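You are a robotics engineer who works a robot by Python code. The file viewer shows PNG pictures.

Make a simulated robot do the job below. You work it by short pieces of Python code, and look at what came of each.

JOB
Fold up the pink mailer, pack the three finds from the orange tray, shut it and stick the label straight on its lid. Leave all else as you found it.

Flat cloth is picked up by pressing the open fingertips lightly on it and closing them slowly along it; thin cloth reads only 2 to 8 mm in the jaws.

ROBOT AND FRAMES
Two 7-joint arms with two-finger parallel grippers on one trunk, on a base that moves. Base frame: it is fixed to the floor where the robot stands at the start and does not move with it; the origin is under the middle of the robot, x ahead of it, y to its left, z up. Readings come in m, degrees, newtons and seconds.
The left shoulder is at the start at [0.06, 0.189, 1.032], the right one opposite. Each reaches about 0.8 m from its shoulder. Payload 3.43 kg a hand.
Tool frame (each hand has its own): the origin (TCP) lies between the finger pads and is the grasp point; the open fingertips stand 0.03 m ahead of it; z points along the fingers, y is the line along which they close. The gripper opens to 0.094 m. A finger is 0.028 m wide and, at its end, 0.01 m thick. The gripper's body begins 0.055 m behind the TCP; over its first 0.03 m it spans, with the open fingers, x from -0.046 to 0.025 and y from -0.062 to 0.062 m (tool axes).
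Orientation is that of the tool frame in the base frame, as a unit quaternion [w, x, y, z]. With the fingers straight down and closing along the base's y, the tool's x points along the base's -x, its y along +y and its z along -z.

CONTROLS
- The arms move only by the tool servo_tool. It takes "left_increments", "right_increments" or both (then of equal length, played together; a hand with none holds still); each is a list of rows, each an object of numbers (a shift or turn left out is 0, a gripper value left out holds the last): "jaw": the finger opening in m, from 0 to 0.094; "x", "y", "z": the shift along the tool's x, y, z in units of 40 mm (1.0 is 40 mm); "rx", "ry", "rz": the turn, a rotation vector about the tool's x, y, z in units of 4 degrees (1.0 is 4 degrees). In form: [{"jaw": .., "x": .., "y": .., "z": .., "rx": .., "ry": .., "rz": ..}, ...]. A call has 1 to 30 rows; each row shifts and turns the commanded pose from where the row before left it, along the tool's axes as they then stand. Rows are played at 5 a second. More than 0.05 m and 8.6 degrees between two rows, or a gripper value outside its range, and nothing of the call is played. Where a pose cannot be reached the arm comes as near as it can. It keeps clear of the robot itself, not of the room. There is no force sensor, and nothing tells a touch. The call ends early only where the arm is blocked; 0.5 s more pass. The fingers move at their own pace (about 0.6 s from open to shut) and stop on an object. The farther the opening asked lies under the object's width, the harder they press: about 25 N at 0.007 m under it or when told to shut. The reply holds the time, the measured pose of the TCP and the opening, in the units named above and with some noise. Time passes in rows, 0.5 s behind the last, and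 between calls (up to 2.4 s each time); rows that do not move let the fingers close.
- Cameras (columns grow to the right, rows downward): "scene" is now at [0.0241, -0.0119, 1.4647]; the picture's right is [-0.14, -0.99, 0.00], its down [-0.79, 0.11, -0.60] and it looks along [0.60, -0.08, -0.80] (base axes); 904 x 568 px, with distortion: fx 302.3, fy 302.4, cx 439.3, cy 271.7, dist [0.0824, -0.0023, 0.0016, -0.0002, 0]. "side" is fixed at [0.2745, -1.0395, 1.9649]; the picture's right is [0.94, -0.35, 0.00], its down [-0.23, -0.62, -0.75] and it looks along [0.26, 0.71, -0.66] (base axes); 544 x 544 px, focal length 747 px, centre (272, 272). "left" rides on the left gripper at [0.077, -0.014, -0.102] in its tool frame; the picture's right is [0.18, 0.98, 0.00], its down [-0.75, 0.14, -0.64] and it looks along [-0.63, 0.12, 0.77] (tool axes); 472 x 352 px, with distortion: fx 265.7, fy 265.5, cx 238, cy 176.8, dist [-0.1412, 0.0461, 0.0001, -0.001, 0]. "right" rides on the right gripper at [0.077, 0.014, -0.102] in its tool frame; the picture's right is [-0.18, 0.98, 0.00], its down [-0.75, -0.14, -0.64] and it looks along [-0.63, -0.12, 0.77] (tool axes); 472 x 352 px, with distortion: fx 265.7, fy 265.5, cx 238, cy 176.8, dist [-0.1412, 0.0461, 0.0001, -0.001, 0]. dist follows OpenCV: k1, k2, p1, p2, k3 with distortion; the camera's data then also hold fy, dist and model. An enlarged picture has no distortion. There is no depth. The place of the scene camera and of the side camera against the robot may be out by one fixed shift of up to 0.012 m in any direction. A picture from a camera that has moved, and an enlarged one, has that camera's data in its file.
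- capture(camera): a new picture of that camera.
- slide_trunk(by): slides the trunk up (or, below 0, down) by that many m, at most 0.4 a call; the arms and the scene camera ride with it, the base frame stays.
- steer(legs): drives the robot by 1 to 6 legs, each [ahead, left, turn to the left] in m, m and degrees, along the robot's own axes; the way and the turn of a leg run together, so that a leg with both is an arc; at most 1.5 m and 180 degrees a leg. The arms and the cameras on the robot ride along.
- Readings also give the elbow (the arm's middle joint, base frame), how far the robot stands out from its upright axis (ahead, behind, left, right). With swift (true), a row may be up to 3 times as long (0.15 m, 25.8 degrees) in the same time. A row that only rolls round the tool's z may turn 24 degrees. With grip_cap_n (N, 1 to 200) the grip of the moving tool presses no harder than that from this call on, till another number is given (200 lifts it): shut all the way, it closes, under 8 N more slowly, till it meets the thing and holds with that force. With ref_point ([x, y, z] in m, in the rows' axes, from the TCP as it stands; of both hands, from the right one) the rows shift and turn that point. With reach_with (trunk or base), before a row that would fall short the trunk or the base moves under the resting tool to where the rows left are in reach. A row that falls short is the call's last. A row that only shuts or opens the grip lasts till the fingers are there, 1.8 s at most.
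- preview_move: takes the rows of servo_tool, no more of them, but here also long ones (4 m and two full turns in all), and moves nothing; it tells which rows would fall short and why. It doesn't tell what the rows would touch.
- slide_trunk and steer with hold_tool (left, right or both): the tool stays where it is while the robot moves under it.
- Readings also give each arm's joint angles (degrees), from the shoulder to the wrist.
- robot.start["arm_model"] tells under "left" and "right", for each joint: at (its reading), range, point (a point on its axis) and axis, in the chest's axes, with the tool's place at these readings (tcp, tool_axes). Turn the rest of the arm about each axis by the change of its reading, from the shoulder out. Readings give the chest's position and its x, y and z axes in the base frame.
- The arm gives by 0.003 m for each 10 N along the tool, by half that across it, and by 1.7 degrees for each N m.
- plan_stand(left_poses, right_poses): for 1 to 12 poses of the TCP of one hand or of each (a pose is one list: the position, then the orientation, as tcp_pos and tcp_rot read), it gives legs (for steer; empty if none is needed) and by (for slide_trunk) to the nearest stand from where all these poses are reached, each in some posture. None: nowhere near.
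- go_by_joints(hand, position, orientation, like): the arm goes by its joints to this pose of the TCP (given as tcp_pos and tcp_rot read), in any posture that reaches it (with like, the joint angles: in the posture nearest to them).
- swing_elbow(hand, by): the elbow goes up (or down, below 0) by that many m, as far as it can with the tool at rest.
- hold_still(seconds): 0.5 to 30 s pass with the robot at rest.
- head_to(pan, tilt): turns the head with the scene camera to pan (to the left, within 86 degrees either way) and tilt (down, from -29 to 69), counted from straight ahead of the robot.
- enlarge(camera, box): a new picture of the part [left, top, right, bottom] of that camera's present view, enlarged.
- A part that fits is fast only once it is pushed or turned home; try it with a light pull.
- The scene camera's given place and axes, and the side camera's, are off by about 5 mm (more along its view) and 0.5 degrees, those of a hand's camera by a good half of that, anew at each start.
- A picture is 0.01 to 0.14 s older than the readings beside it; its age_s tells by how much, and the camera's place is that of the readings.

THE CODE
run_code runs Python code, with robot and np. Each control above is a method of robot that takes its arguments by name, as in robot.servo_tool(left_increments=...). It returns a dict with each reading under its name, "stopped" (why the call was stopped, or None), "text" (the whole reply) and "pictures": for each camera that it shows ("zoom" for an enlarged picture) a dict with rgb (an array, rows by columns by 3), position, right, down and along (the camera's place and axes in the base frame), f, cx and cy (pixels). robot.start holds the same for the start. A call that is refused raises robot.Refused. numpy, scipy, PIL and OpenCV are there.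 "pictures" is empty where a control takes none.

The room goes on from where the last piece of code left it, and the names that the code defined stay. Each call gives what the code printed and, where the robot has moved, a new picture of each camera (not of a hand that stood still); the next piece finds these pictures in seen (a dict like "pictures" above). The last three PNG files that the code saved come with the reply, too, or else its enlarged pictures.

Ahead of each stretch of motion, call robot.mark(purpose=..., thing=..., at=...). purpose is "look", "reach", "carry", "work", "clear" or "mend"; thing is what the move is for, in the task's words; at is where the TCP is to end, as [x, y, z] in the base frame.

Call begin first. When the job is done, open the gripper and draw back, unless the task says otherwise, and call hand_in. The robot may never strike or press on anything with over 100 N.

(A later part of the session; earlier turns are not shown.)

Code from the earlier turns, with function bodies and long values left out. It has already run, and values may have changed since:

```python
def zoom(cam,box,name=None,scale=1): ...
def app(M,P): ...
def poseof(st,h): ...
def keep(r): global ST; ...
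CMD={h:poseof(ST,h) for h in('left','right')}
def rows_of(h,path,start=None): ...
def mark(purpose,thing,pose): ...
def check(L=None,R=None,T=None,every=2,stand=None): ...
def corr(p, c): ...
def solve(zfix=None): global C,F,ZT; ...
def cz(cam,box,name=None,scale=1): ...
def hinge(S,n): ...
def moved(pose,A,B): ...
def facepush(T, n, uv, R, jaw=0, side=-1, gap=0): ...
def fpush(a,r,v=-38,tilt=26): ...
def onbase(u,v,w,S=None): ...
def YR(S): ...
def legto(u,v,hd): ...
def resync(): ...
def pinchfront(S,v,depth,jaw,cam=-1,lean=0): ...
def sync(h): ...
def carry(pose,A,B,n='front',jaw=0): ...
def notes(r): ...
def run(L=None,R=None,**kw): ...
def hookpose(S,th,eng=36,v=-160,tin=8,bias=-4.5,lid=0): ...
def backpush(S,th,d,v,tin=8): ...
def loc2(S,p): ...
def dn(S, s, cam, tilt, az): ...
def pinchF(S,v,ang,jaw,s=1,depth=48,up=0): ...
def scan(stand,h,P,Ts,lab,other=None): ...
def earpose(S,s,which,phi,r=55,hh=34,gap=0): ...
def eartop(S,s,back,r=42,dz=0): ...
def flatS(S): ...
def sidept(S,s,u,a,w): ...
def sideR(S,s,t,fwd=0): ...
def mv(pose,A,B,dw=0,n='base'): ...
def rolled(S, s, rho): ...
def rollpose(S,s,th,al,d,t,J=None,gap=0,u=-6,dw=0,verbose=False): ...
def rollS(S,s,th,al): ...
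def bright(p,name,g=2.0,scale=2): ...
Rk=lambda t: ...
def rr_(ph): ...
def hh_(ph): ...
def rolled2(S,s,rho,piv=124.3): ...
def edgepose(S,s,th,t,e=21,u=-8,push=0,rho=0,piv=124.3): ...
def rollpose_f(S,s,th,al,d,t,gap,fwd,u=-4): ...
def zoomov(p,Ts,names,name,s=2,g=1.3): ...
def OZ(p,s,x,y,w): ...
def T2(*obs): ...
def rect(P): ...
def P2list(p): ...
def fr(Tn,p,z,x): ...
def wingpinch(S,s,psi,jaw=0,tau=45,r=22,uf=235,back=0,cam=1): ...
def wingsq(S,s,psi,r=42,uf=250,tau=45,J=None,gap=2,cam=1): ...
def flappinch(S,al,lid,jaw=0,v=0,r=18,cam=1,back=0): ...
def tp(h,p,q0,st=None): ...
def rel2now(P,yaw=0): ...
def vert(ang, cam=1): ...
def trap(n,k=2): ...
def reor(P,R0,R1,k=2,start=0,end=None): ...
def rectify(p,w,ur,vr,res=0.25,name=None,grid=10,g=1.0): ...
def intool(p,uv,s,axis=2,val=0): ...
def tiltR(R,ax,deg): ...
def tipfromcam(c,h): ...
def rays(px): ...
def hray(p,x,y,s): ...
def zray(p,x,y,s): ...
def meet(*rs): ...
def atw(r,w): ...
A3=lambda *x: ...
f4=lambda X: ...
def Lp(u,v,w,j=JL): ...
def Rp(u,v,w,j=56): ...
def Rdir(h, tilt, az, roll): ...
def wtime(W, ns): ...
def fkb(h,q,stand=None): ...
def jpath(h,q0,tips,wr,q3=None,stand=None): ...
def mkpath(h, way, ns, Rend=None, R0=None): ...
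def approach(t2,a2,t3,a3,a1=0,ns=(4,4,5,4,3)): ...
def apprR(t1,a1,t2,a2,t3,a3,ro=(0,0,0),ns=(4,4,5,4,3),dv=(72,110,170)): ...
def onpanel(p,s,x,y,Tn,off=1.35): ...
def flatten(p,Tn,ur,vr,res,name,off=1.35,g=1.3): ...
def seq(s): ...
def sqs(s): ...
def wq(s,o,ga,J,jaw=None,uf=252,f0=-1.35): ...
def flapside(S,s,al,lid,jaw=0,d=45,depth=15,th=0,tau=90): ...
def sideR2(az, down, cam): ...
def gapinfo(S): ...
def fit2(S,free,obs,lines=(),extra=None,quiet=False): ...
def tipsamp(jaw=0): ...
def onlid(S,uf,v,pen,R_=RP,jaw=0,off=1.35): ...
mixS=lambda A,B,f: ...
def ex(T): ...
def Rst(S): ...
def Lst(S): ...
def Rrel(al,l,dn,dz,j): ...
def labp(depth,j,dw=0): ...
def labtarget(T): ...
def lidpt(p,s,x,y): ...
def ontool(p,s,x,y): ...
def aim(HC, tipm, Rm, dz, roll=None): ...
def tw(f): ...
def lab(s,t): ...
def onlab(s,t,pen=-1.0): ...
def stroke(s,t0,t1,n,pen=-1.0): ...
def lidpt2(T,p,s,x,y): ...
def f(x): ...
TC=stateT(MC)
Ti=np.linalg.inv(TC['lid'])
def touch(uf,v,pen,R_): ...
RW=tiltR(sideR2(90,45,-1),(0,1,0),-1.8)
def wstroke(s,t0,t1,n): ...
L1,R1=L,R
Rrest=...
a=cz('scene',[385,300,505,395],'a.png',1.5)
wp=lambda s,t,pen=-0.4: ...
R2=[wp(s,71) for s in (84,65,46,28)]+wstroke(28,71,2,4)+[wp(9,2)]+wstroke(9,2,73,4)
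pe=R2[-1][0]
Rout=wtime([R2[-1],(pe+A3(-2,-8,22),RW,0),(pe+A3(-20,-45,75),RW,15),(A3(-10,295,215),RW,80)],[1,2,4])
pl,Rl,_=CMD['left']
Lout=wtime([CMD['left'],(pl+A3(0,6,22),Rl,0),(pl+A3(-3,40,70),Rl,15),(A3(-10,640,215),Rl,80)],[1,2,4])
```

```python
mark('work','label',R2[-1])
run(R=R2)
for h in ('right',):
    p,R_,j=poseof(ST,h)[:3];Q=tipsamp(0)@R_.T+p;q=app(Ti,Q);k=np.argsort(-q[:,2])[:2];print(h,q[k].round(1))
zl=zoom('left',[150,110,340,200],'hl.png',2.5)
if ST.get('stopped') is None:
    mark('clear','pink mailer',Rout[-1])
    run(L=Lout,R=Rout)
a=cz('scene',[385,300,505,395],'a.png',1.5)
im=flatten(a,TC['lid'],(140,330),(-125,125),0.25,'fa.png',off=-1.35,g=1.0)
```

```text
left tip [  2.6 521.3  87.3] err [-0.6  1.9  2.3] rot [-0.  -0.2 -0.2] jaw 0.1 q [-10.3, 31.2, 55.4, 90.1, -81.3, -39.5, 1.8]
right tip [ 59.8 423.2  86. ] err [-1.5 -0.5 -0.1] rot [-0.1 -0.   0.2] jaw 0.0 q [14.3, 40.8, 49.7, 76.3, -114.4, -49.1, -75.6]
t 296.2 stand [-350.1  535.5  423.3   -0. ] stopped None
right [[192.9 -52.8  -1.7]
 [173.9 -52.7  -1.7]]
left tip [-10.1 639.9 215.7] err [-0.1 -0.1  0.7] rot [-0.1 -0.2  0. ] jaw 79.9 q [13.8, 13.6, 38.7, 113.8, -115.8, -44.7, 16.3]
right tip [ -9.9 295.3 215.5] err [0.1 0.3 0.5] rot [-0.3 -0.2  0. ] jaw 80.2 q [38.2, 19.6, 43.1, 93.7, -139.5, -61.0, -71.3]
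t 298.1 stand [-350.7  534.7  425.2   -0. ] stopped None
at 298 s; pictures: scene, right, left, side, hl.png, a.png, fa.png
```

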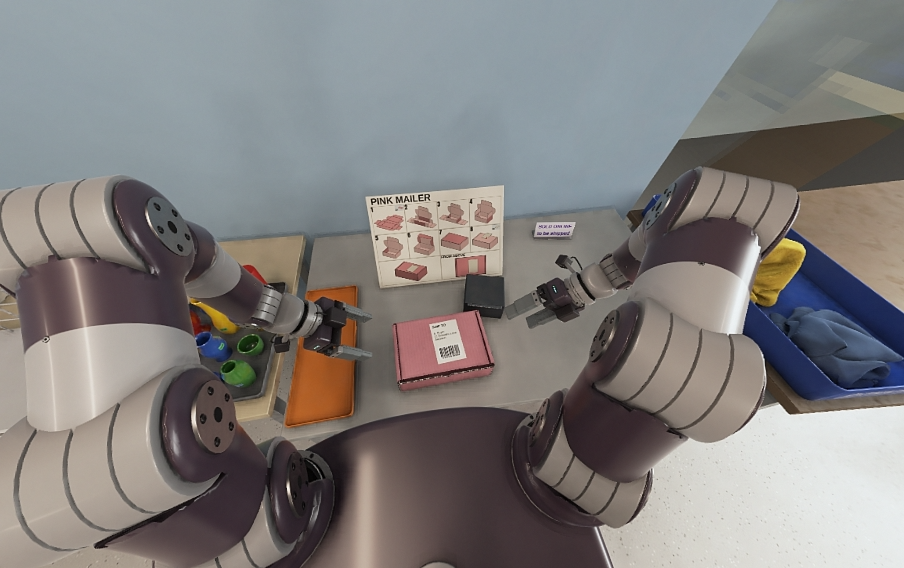

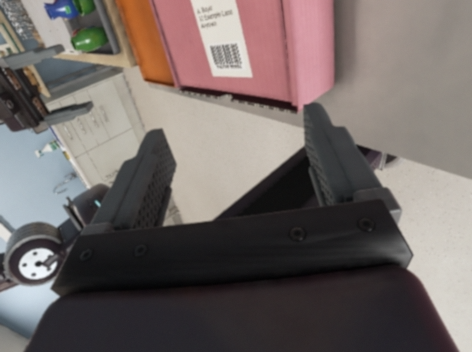

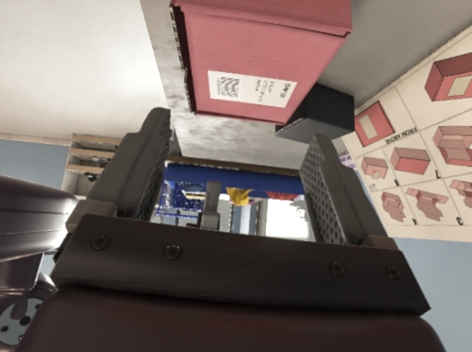

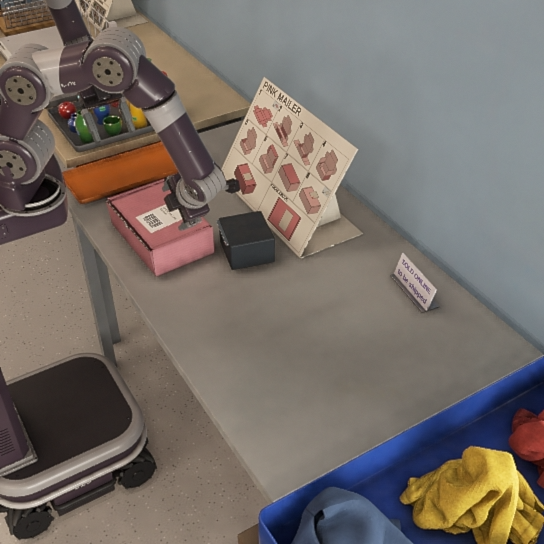

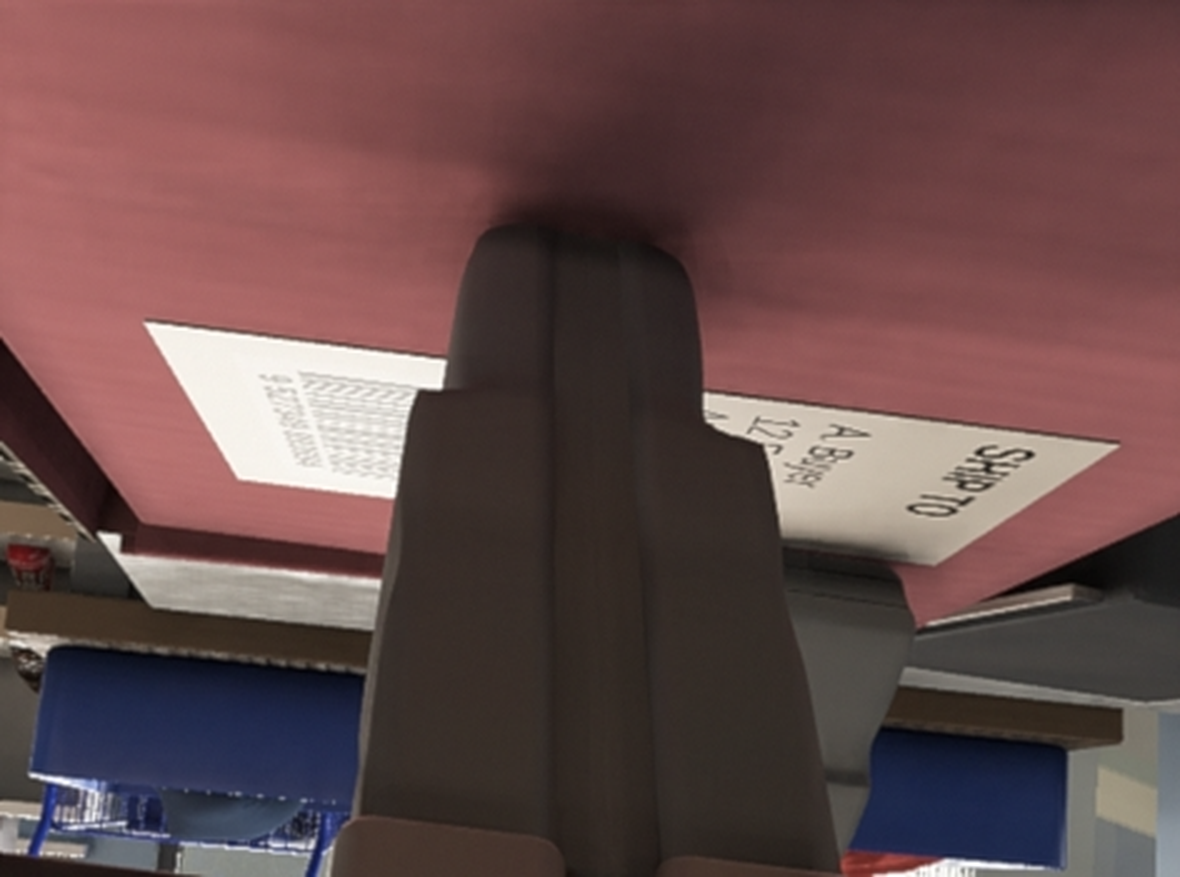

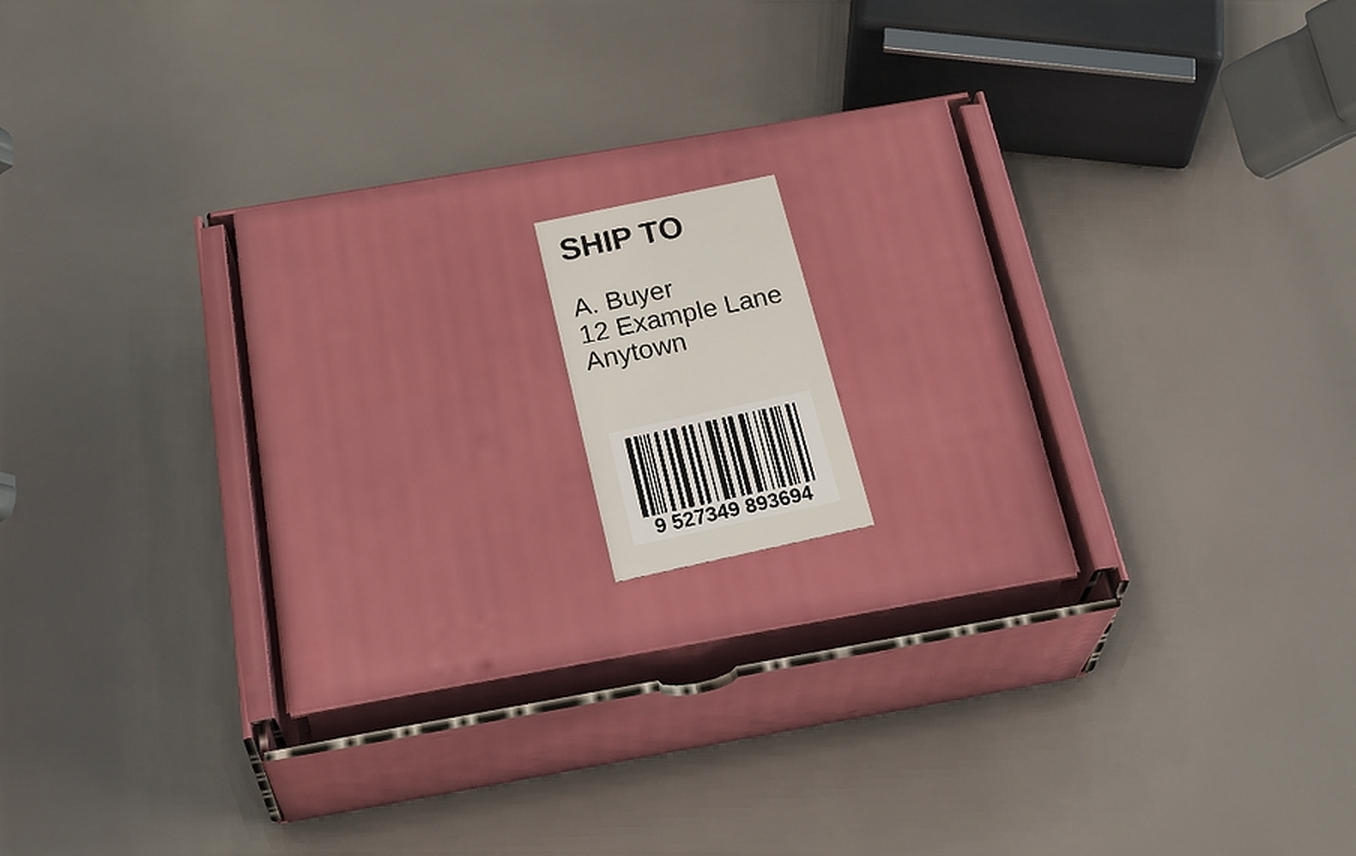

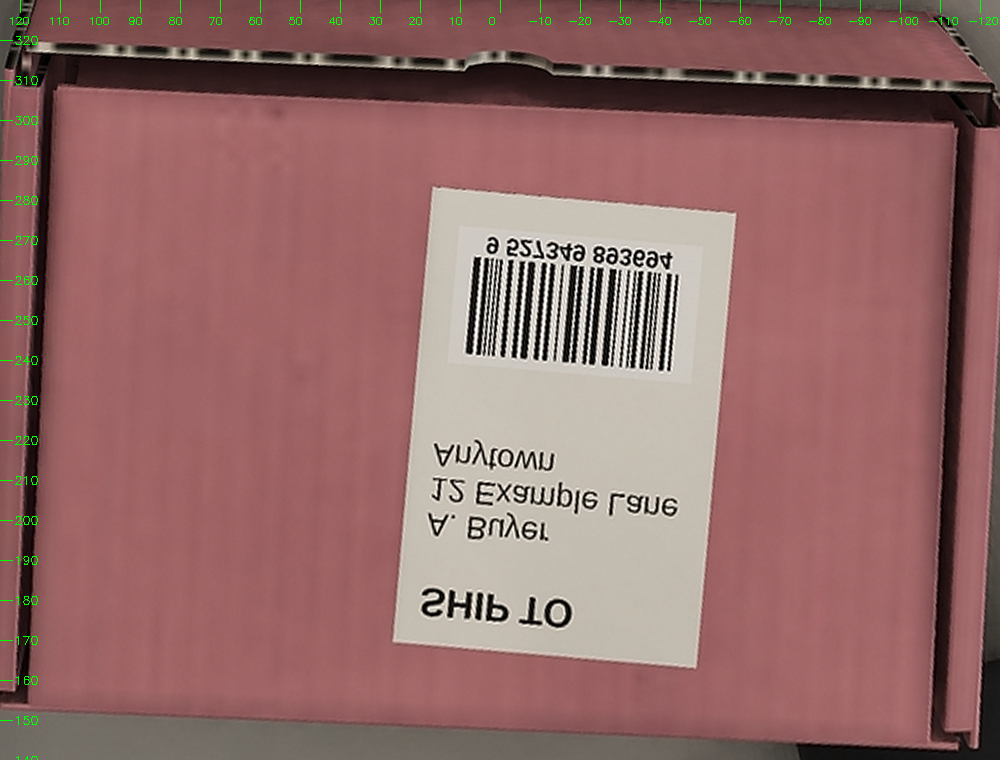

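```python
sd=cz('side',[100,170,225,285],'sd.png',2)
zl=zoom('left',[150,0,370,140],'hl.png',2.5)
zr=zoom('right',[140,0,350,130],'hr.png',2.5)
print(C.keys())
```

```text
dict_keys(['left', 'right', 'scene', 'side'])
at 298 s; pictures: sd.png, hl.png, hr.png
```

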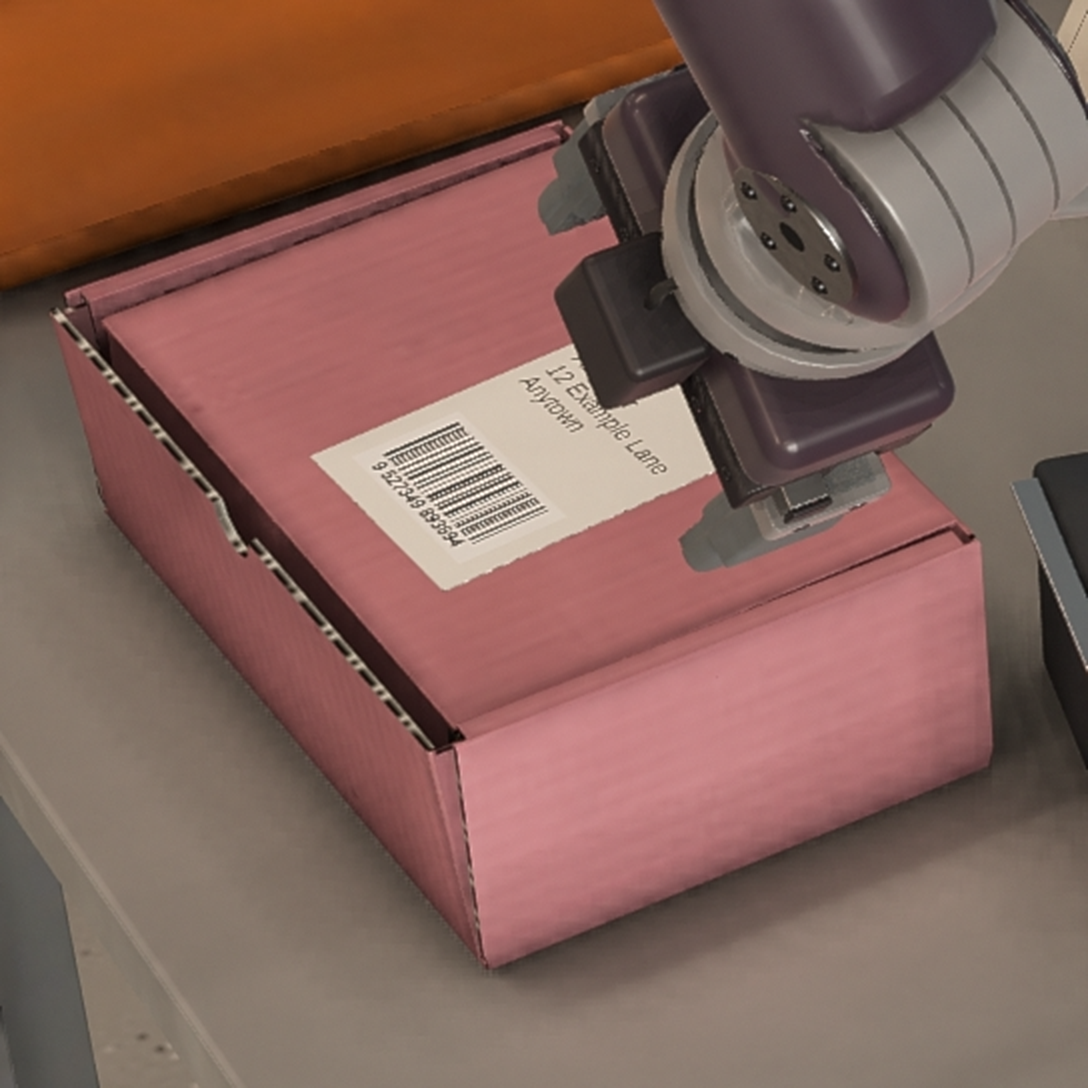

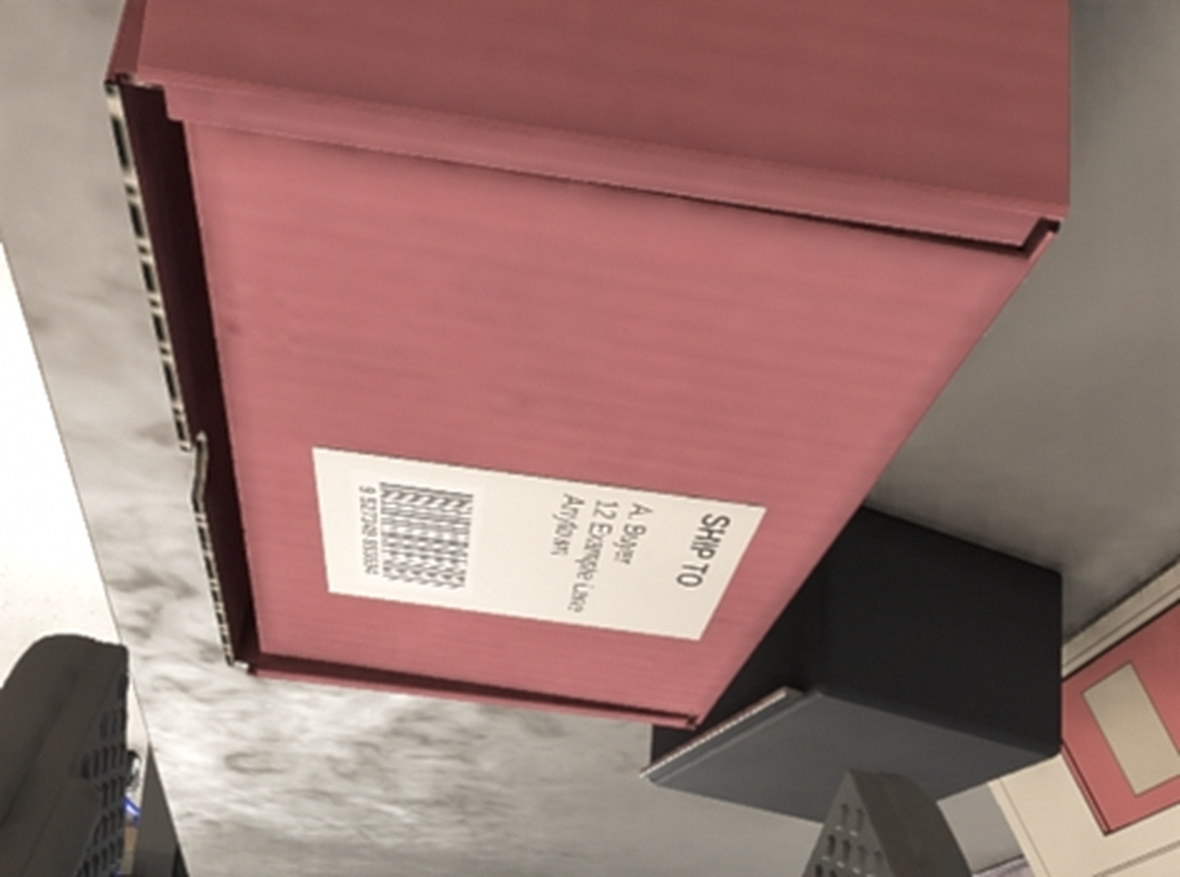

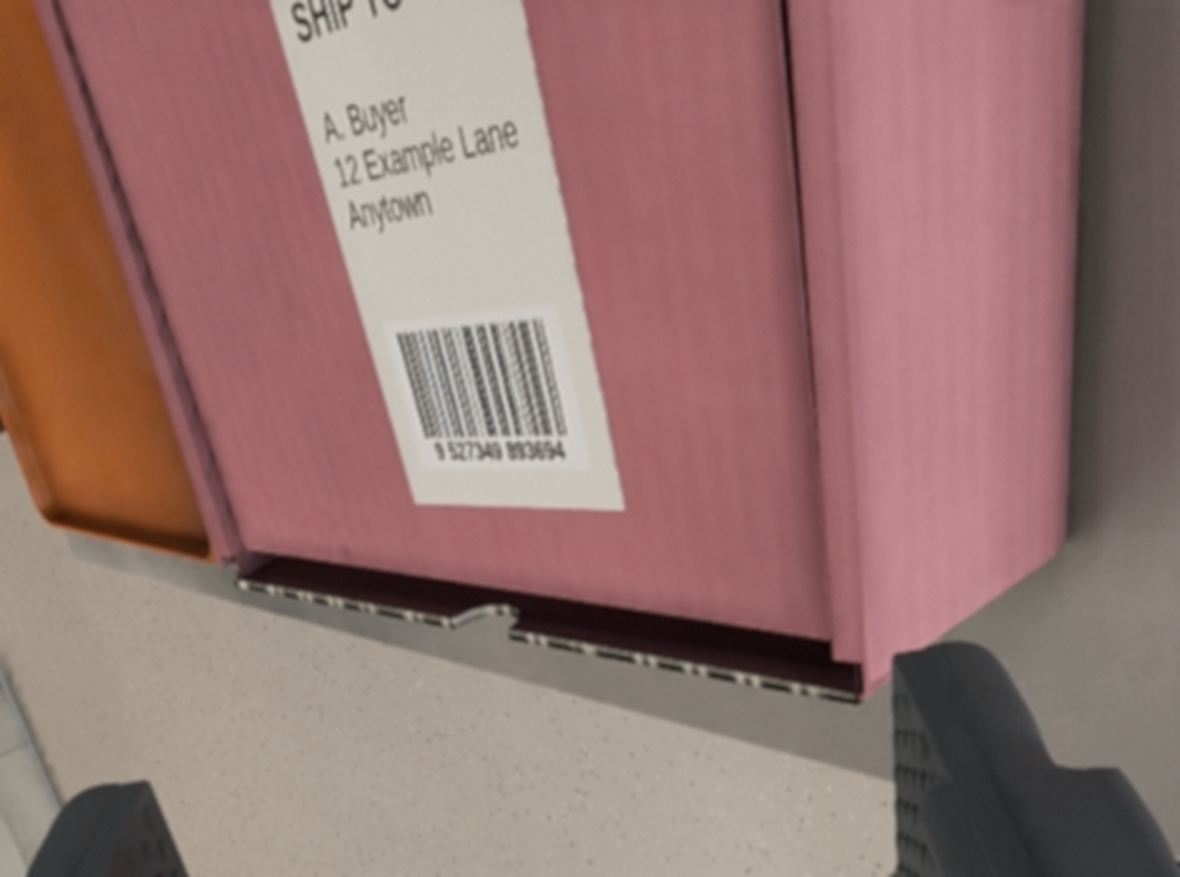

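```python
zlc=corr(zl,C['left']);zrc=corr(zr,C['right'])
P={}
P['NL']=meet(zray(a,615,581,1.5),zray(sd,310,458,2),zray(zlc,313,448,2.5),zray(zrc,416,504,2.5))
P['NR']=meet(zray(a,874,524,1.5),zray(sd,442,590,2),zray(zlc,329,591,2.5),zray(zrc,625,510,2.5))
P['FL']=meet(zray(a,534,222,1.5),zray(zlc,766,507,2.5))
P['FR']=meet(zray(a,775,175,1.5),zray(zlc,700,639,2.5))
P['fw topR']=meet(zray(a,1118,602,1.5),zray(sd,431,748,2),zray(zlc,231,662,2.5),zray(zrc,857,699,2.5))
P['fw topL']=meet(zray(a,266,757,1.5),zray(sd,57,311,2),zray(zlc,112,84,2.5),zray(zrc,240,583,2.5))
P['botR']=meet(zray(a,1083,678,1.5),zray(sd,485,966,2))
P['lidFL']=meet(zray(a,288,714,1.5),zray(sd,103,319,2),zray(zrc,243,550,2.5))
P['lidFR']=meet(zray(a,1078,573,1.5),zray(zlc,259,653,2.5))
for k,v in P.items(): print(k,v)
full=cz('scene',[270,175,600,440],'full.png',1.5)
```

```text
NL (array([-40.3, 484.8,  78.6]), [0.3, 1.2, 0.8, 1.6])
NR (array([-33.7, 409.3,  78.8]), [0.1, 1.7, 0.7, 1.7])
FL (array([ 73.7, 494.9,  81.8]), [0.3, 0.3])
FR (array([ 80.5, 419. ,  81.6]), [0.9, 0.9])
fw topR (array([-65.5, 346.4,  80.1]), [0.6, 1.8, 1.0, 1.2])
fw topL (array([-76.1, 585.5,  79.6]), [0.2, 2.3, 0.4, 2.3])
botR (array([-60.8, 344.6,   4. ]), [0.7, 0.7])
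lidFL (array([-65.1, 578.8,  78.1]), [0.3, 1.2, 1.5])
lidFR (array([-55.4, 354.6,  78. ]), [0.1, 0.1])
at 298 s; pictures: full.png
```

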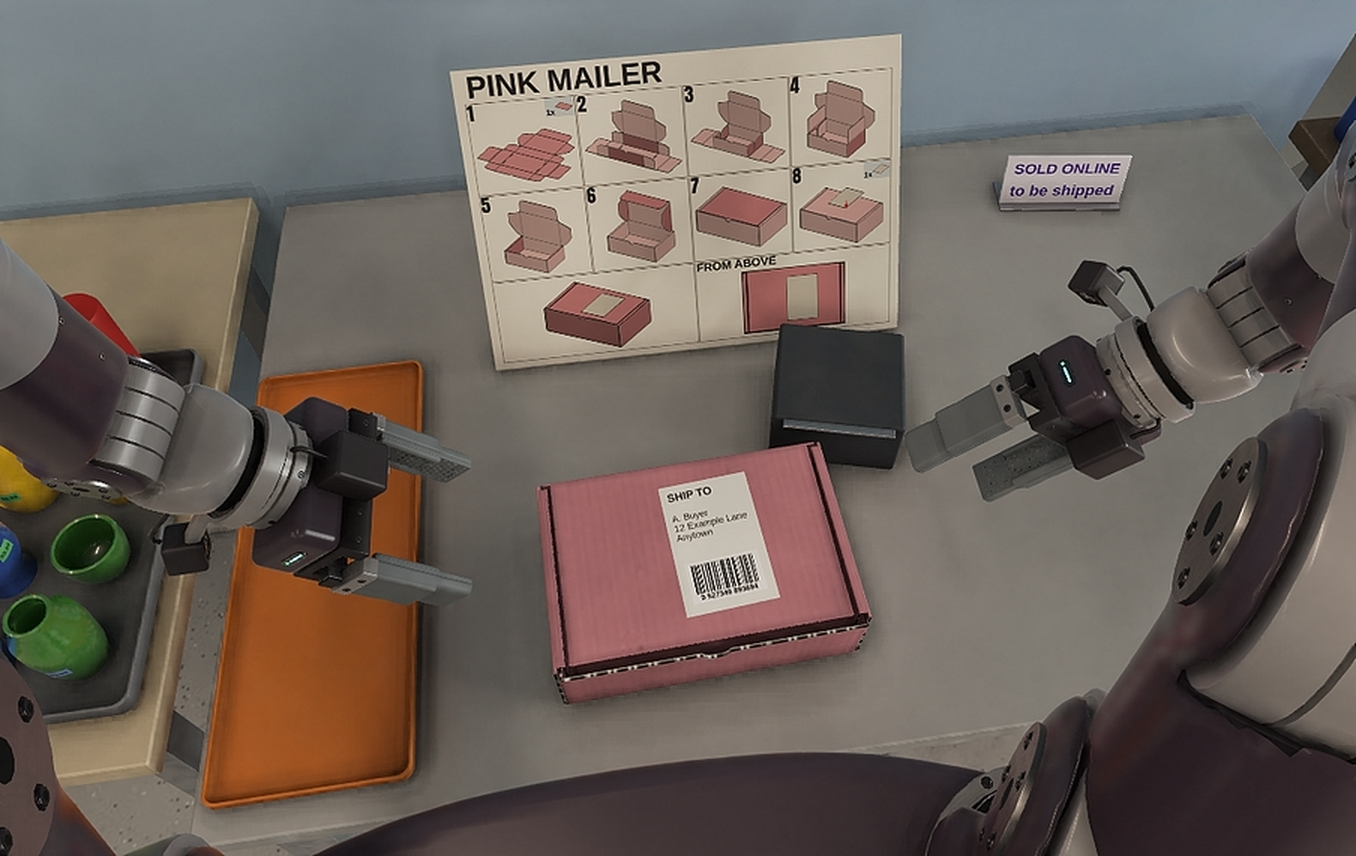

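Request:
hand_in()

```text
Handed in.
```

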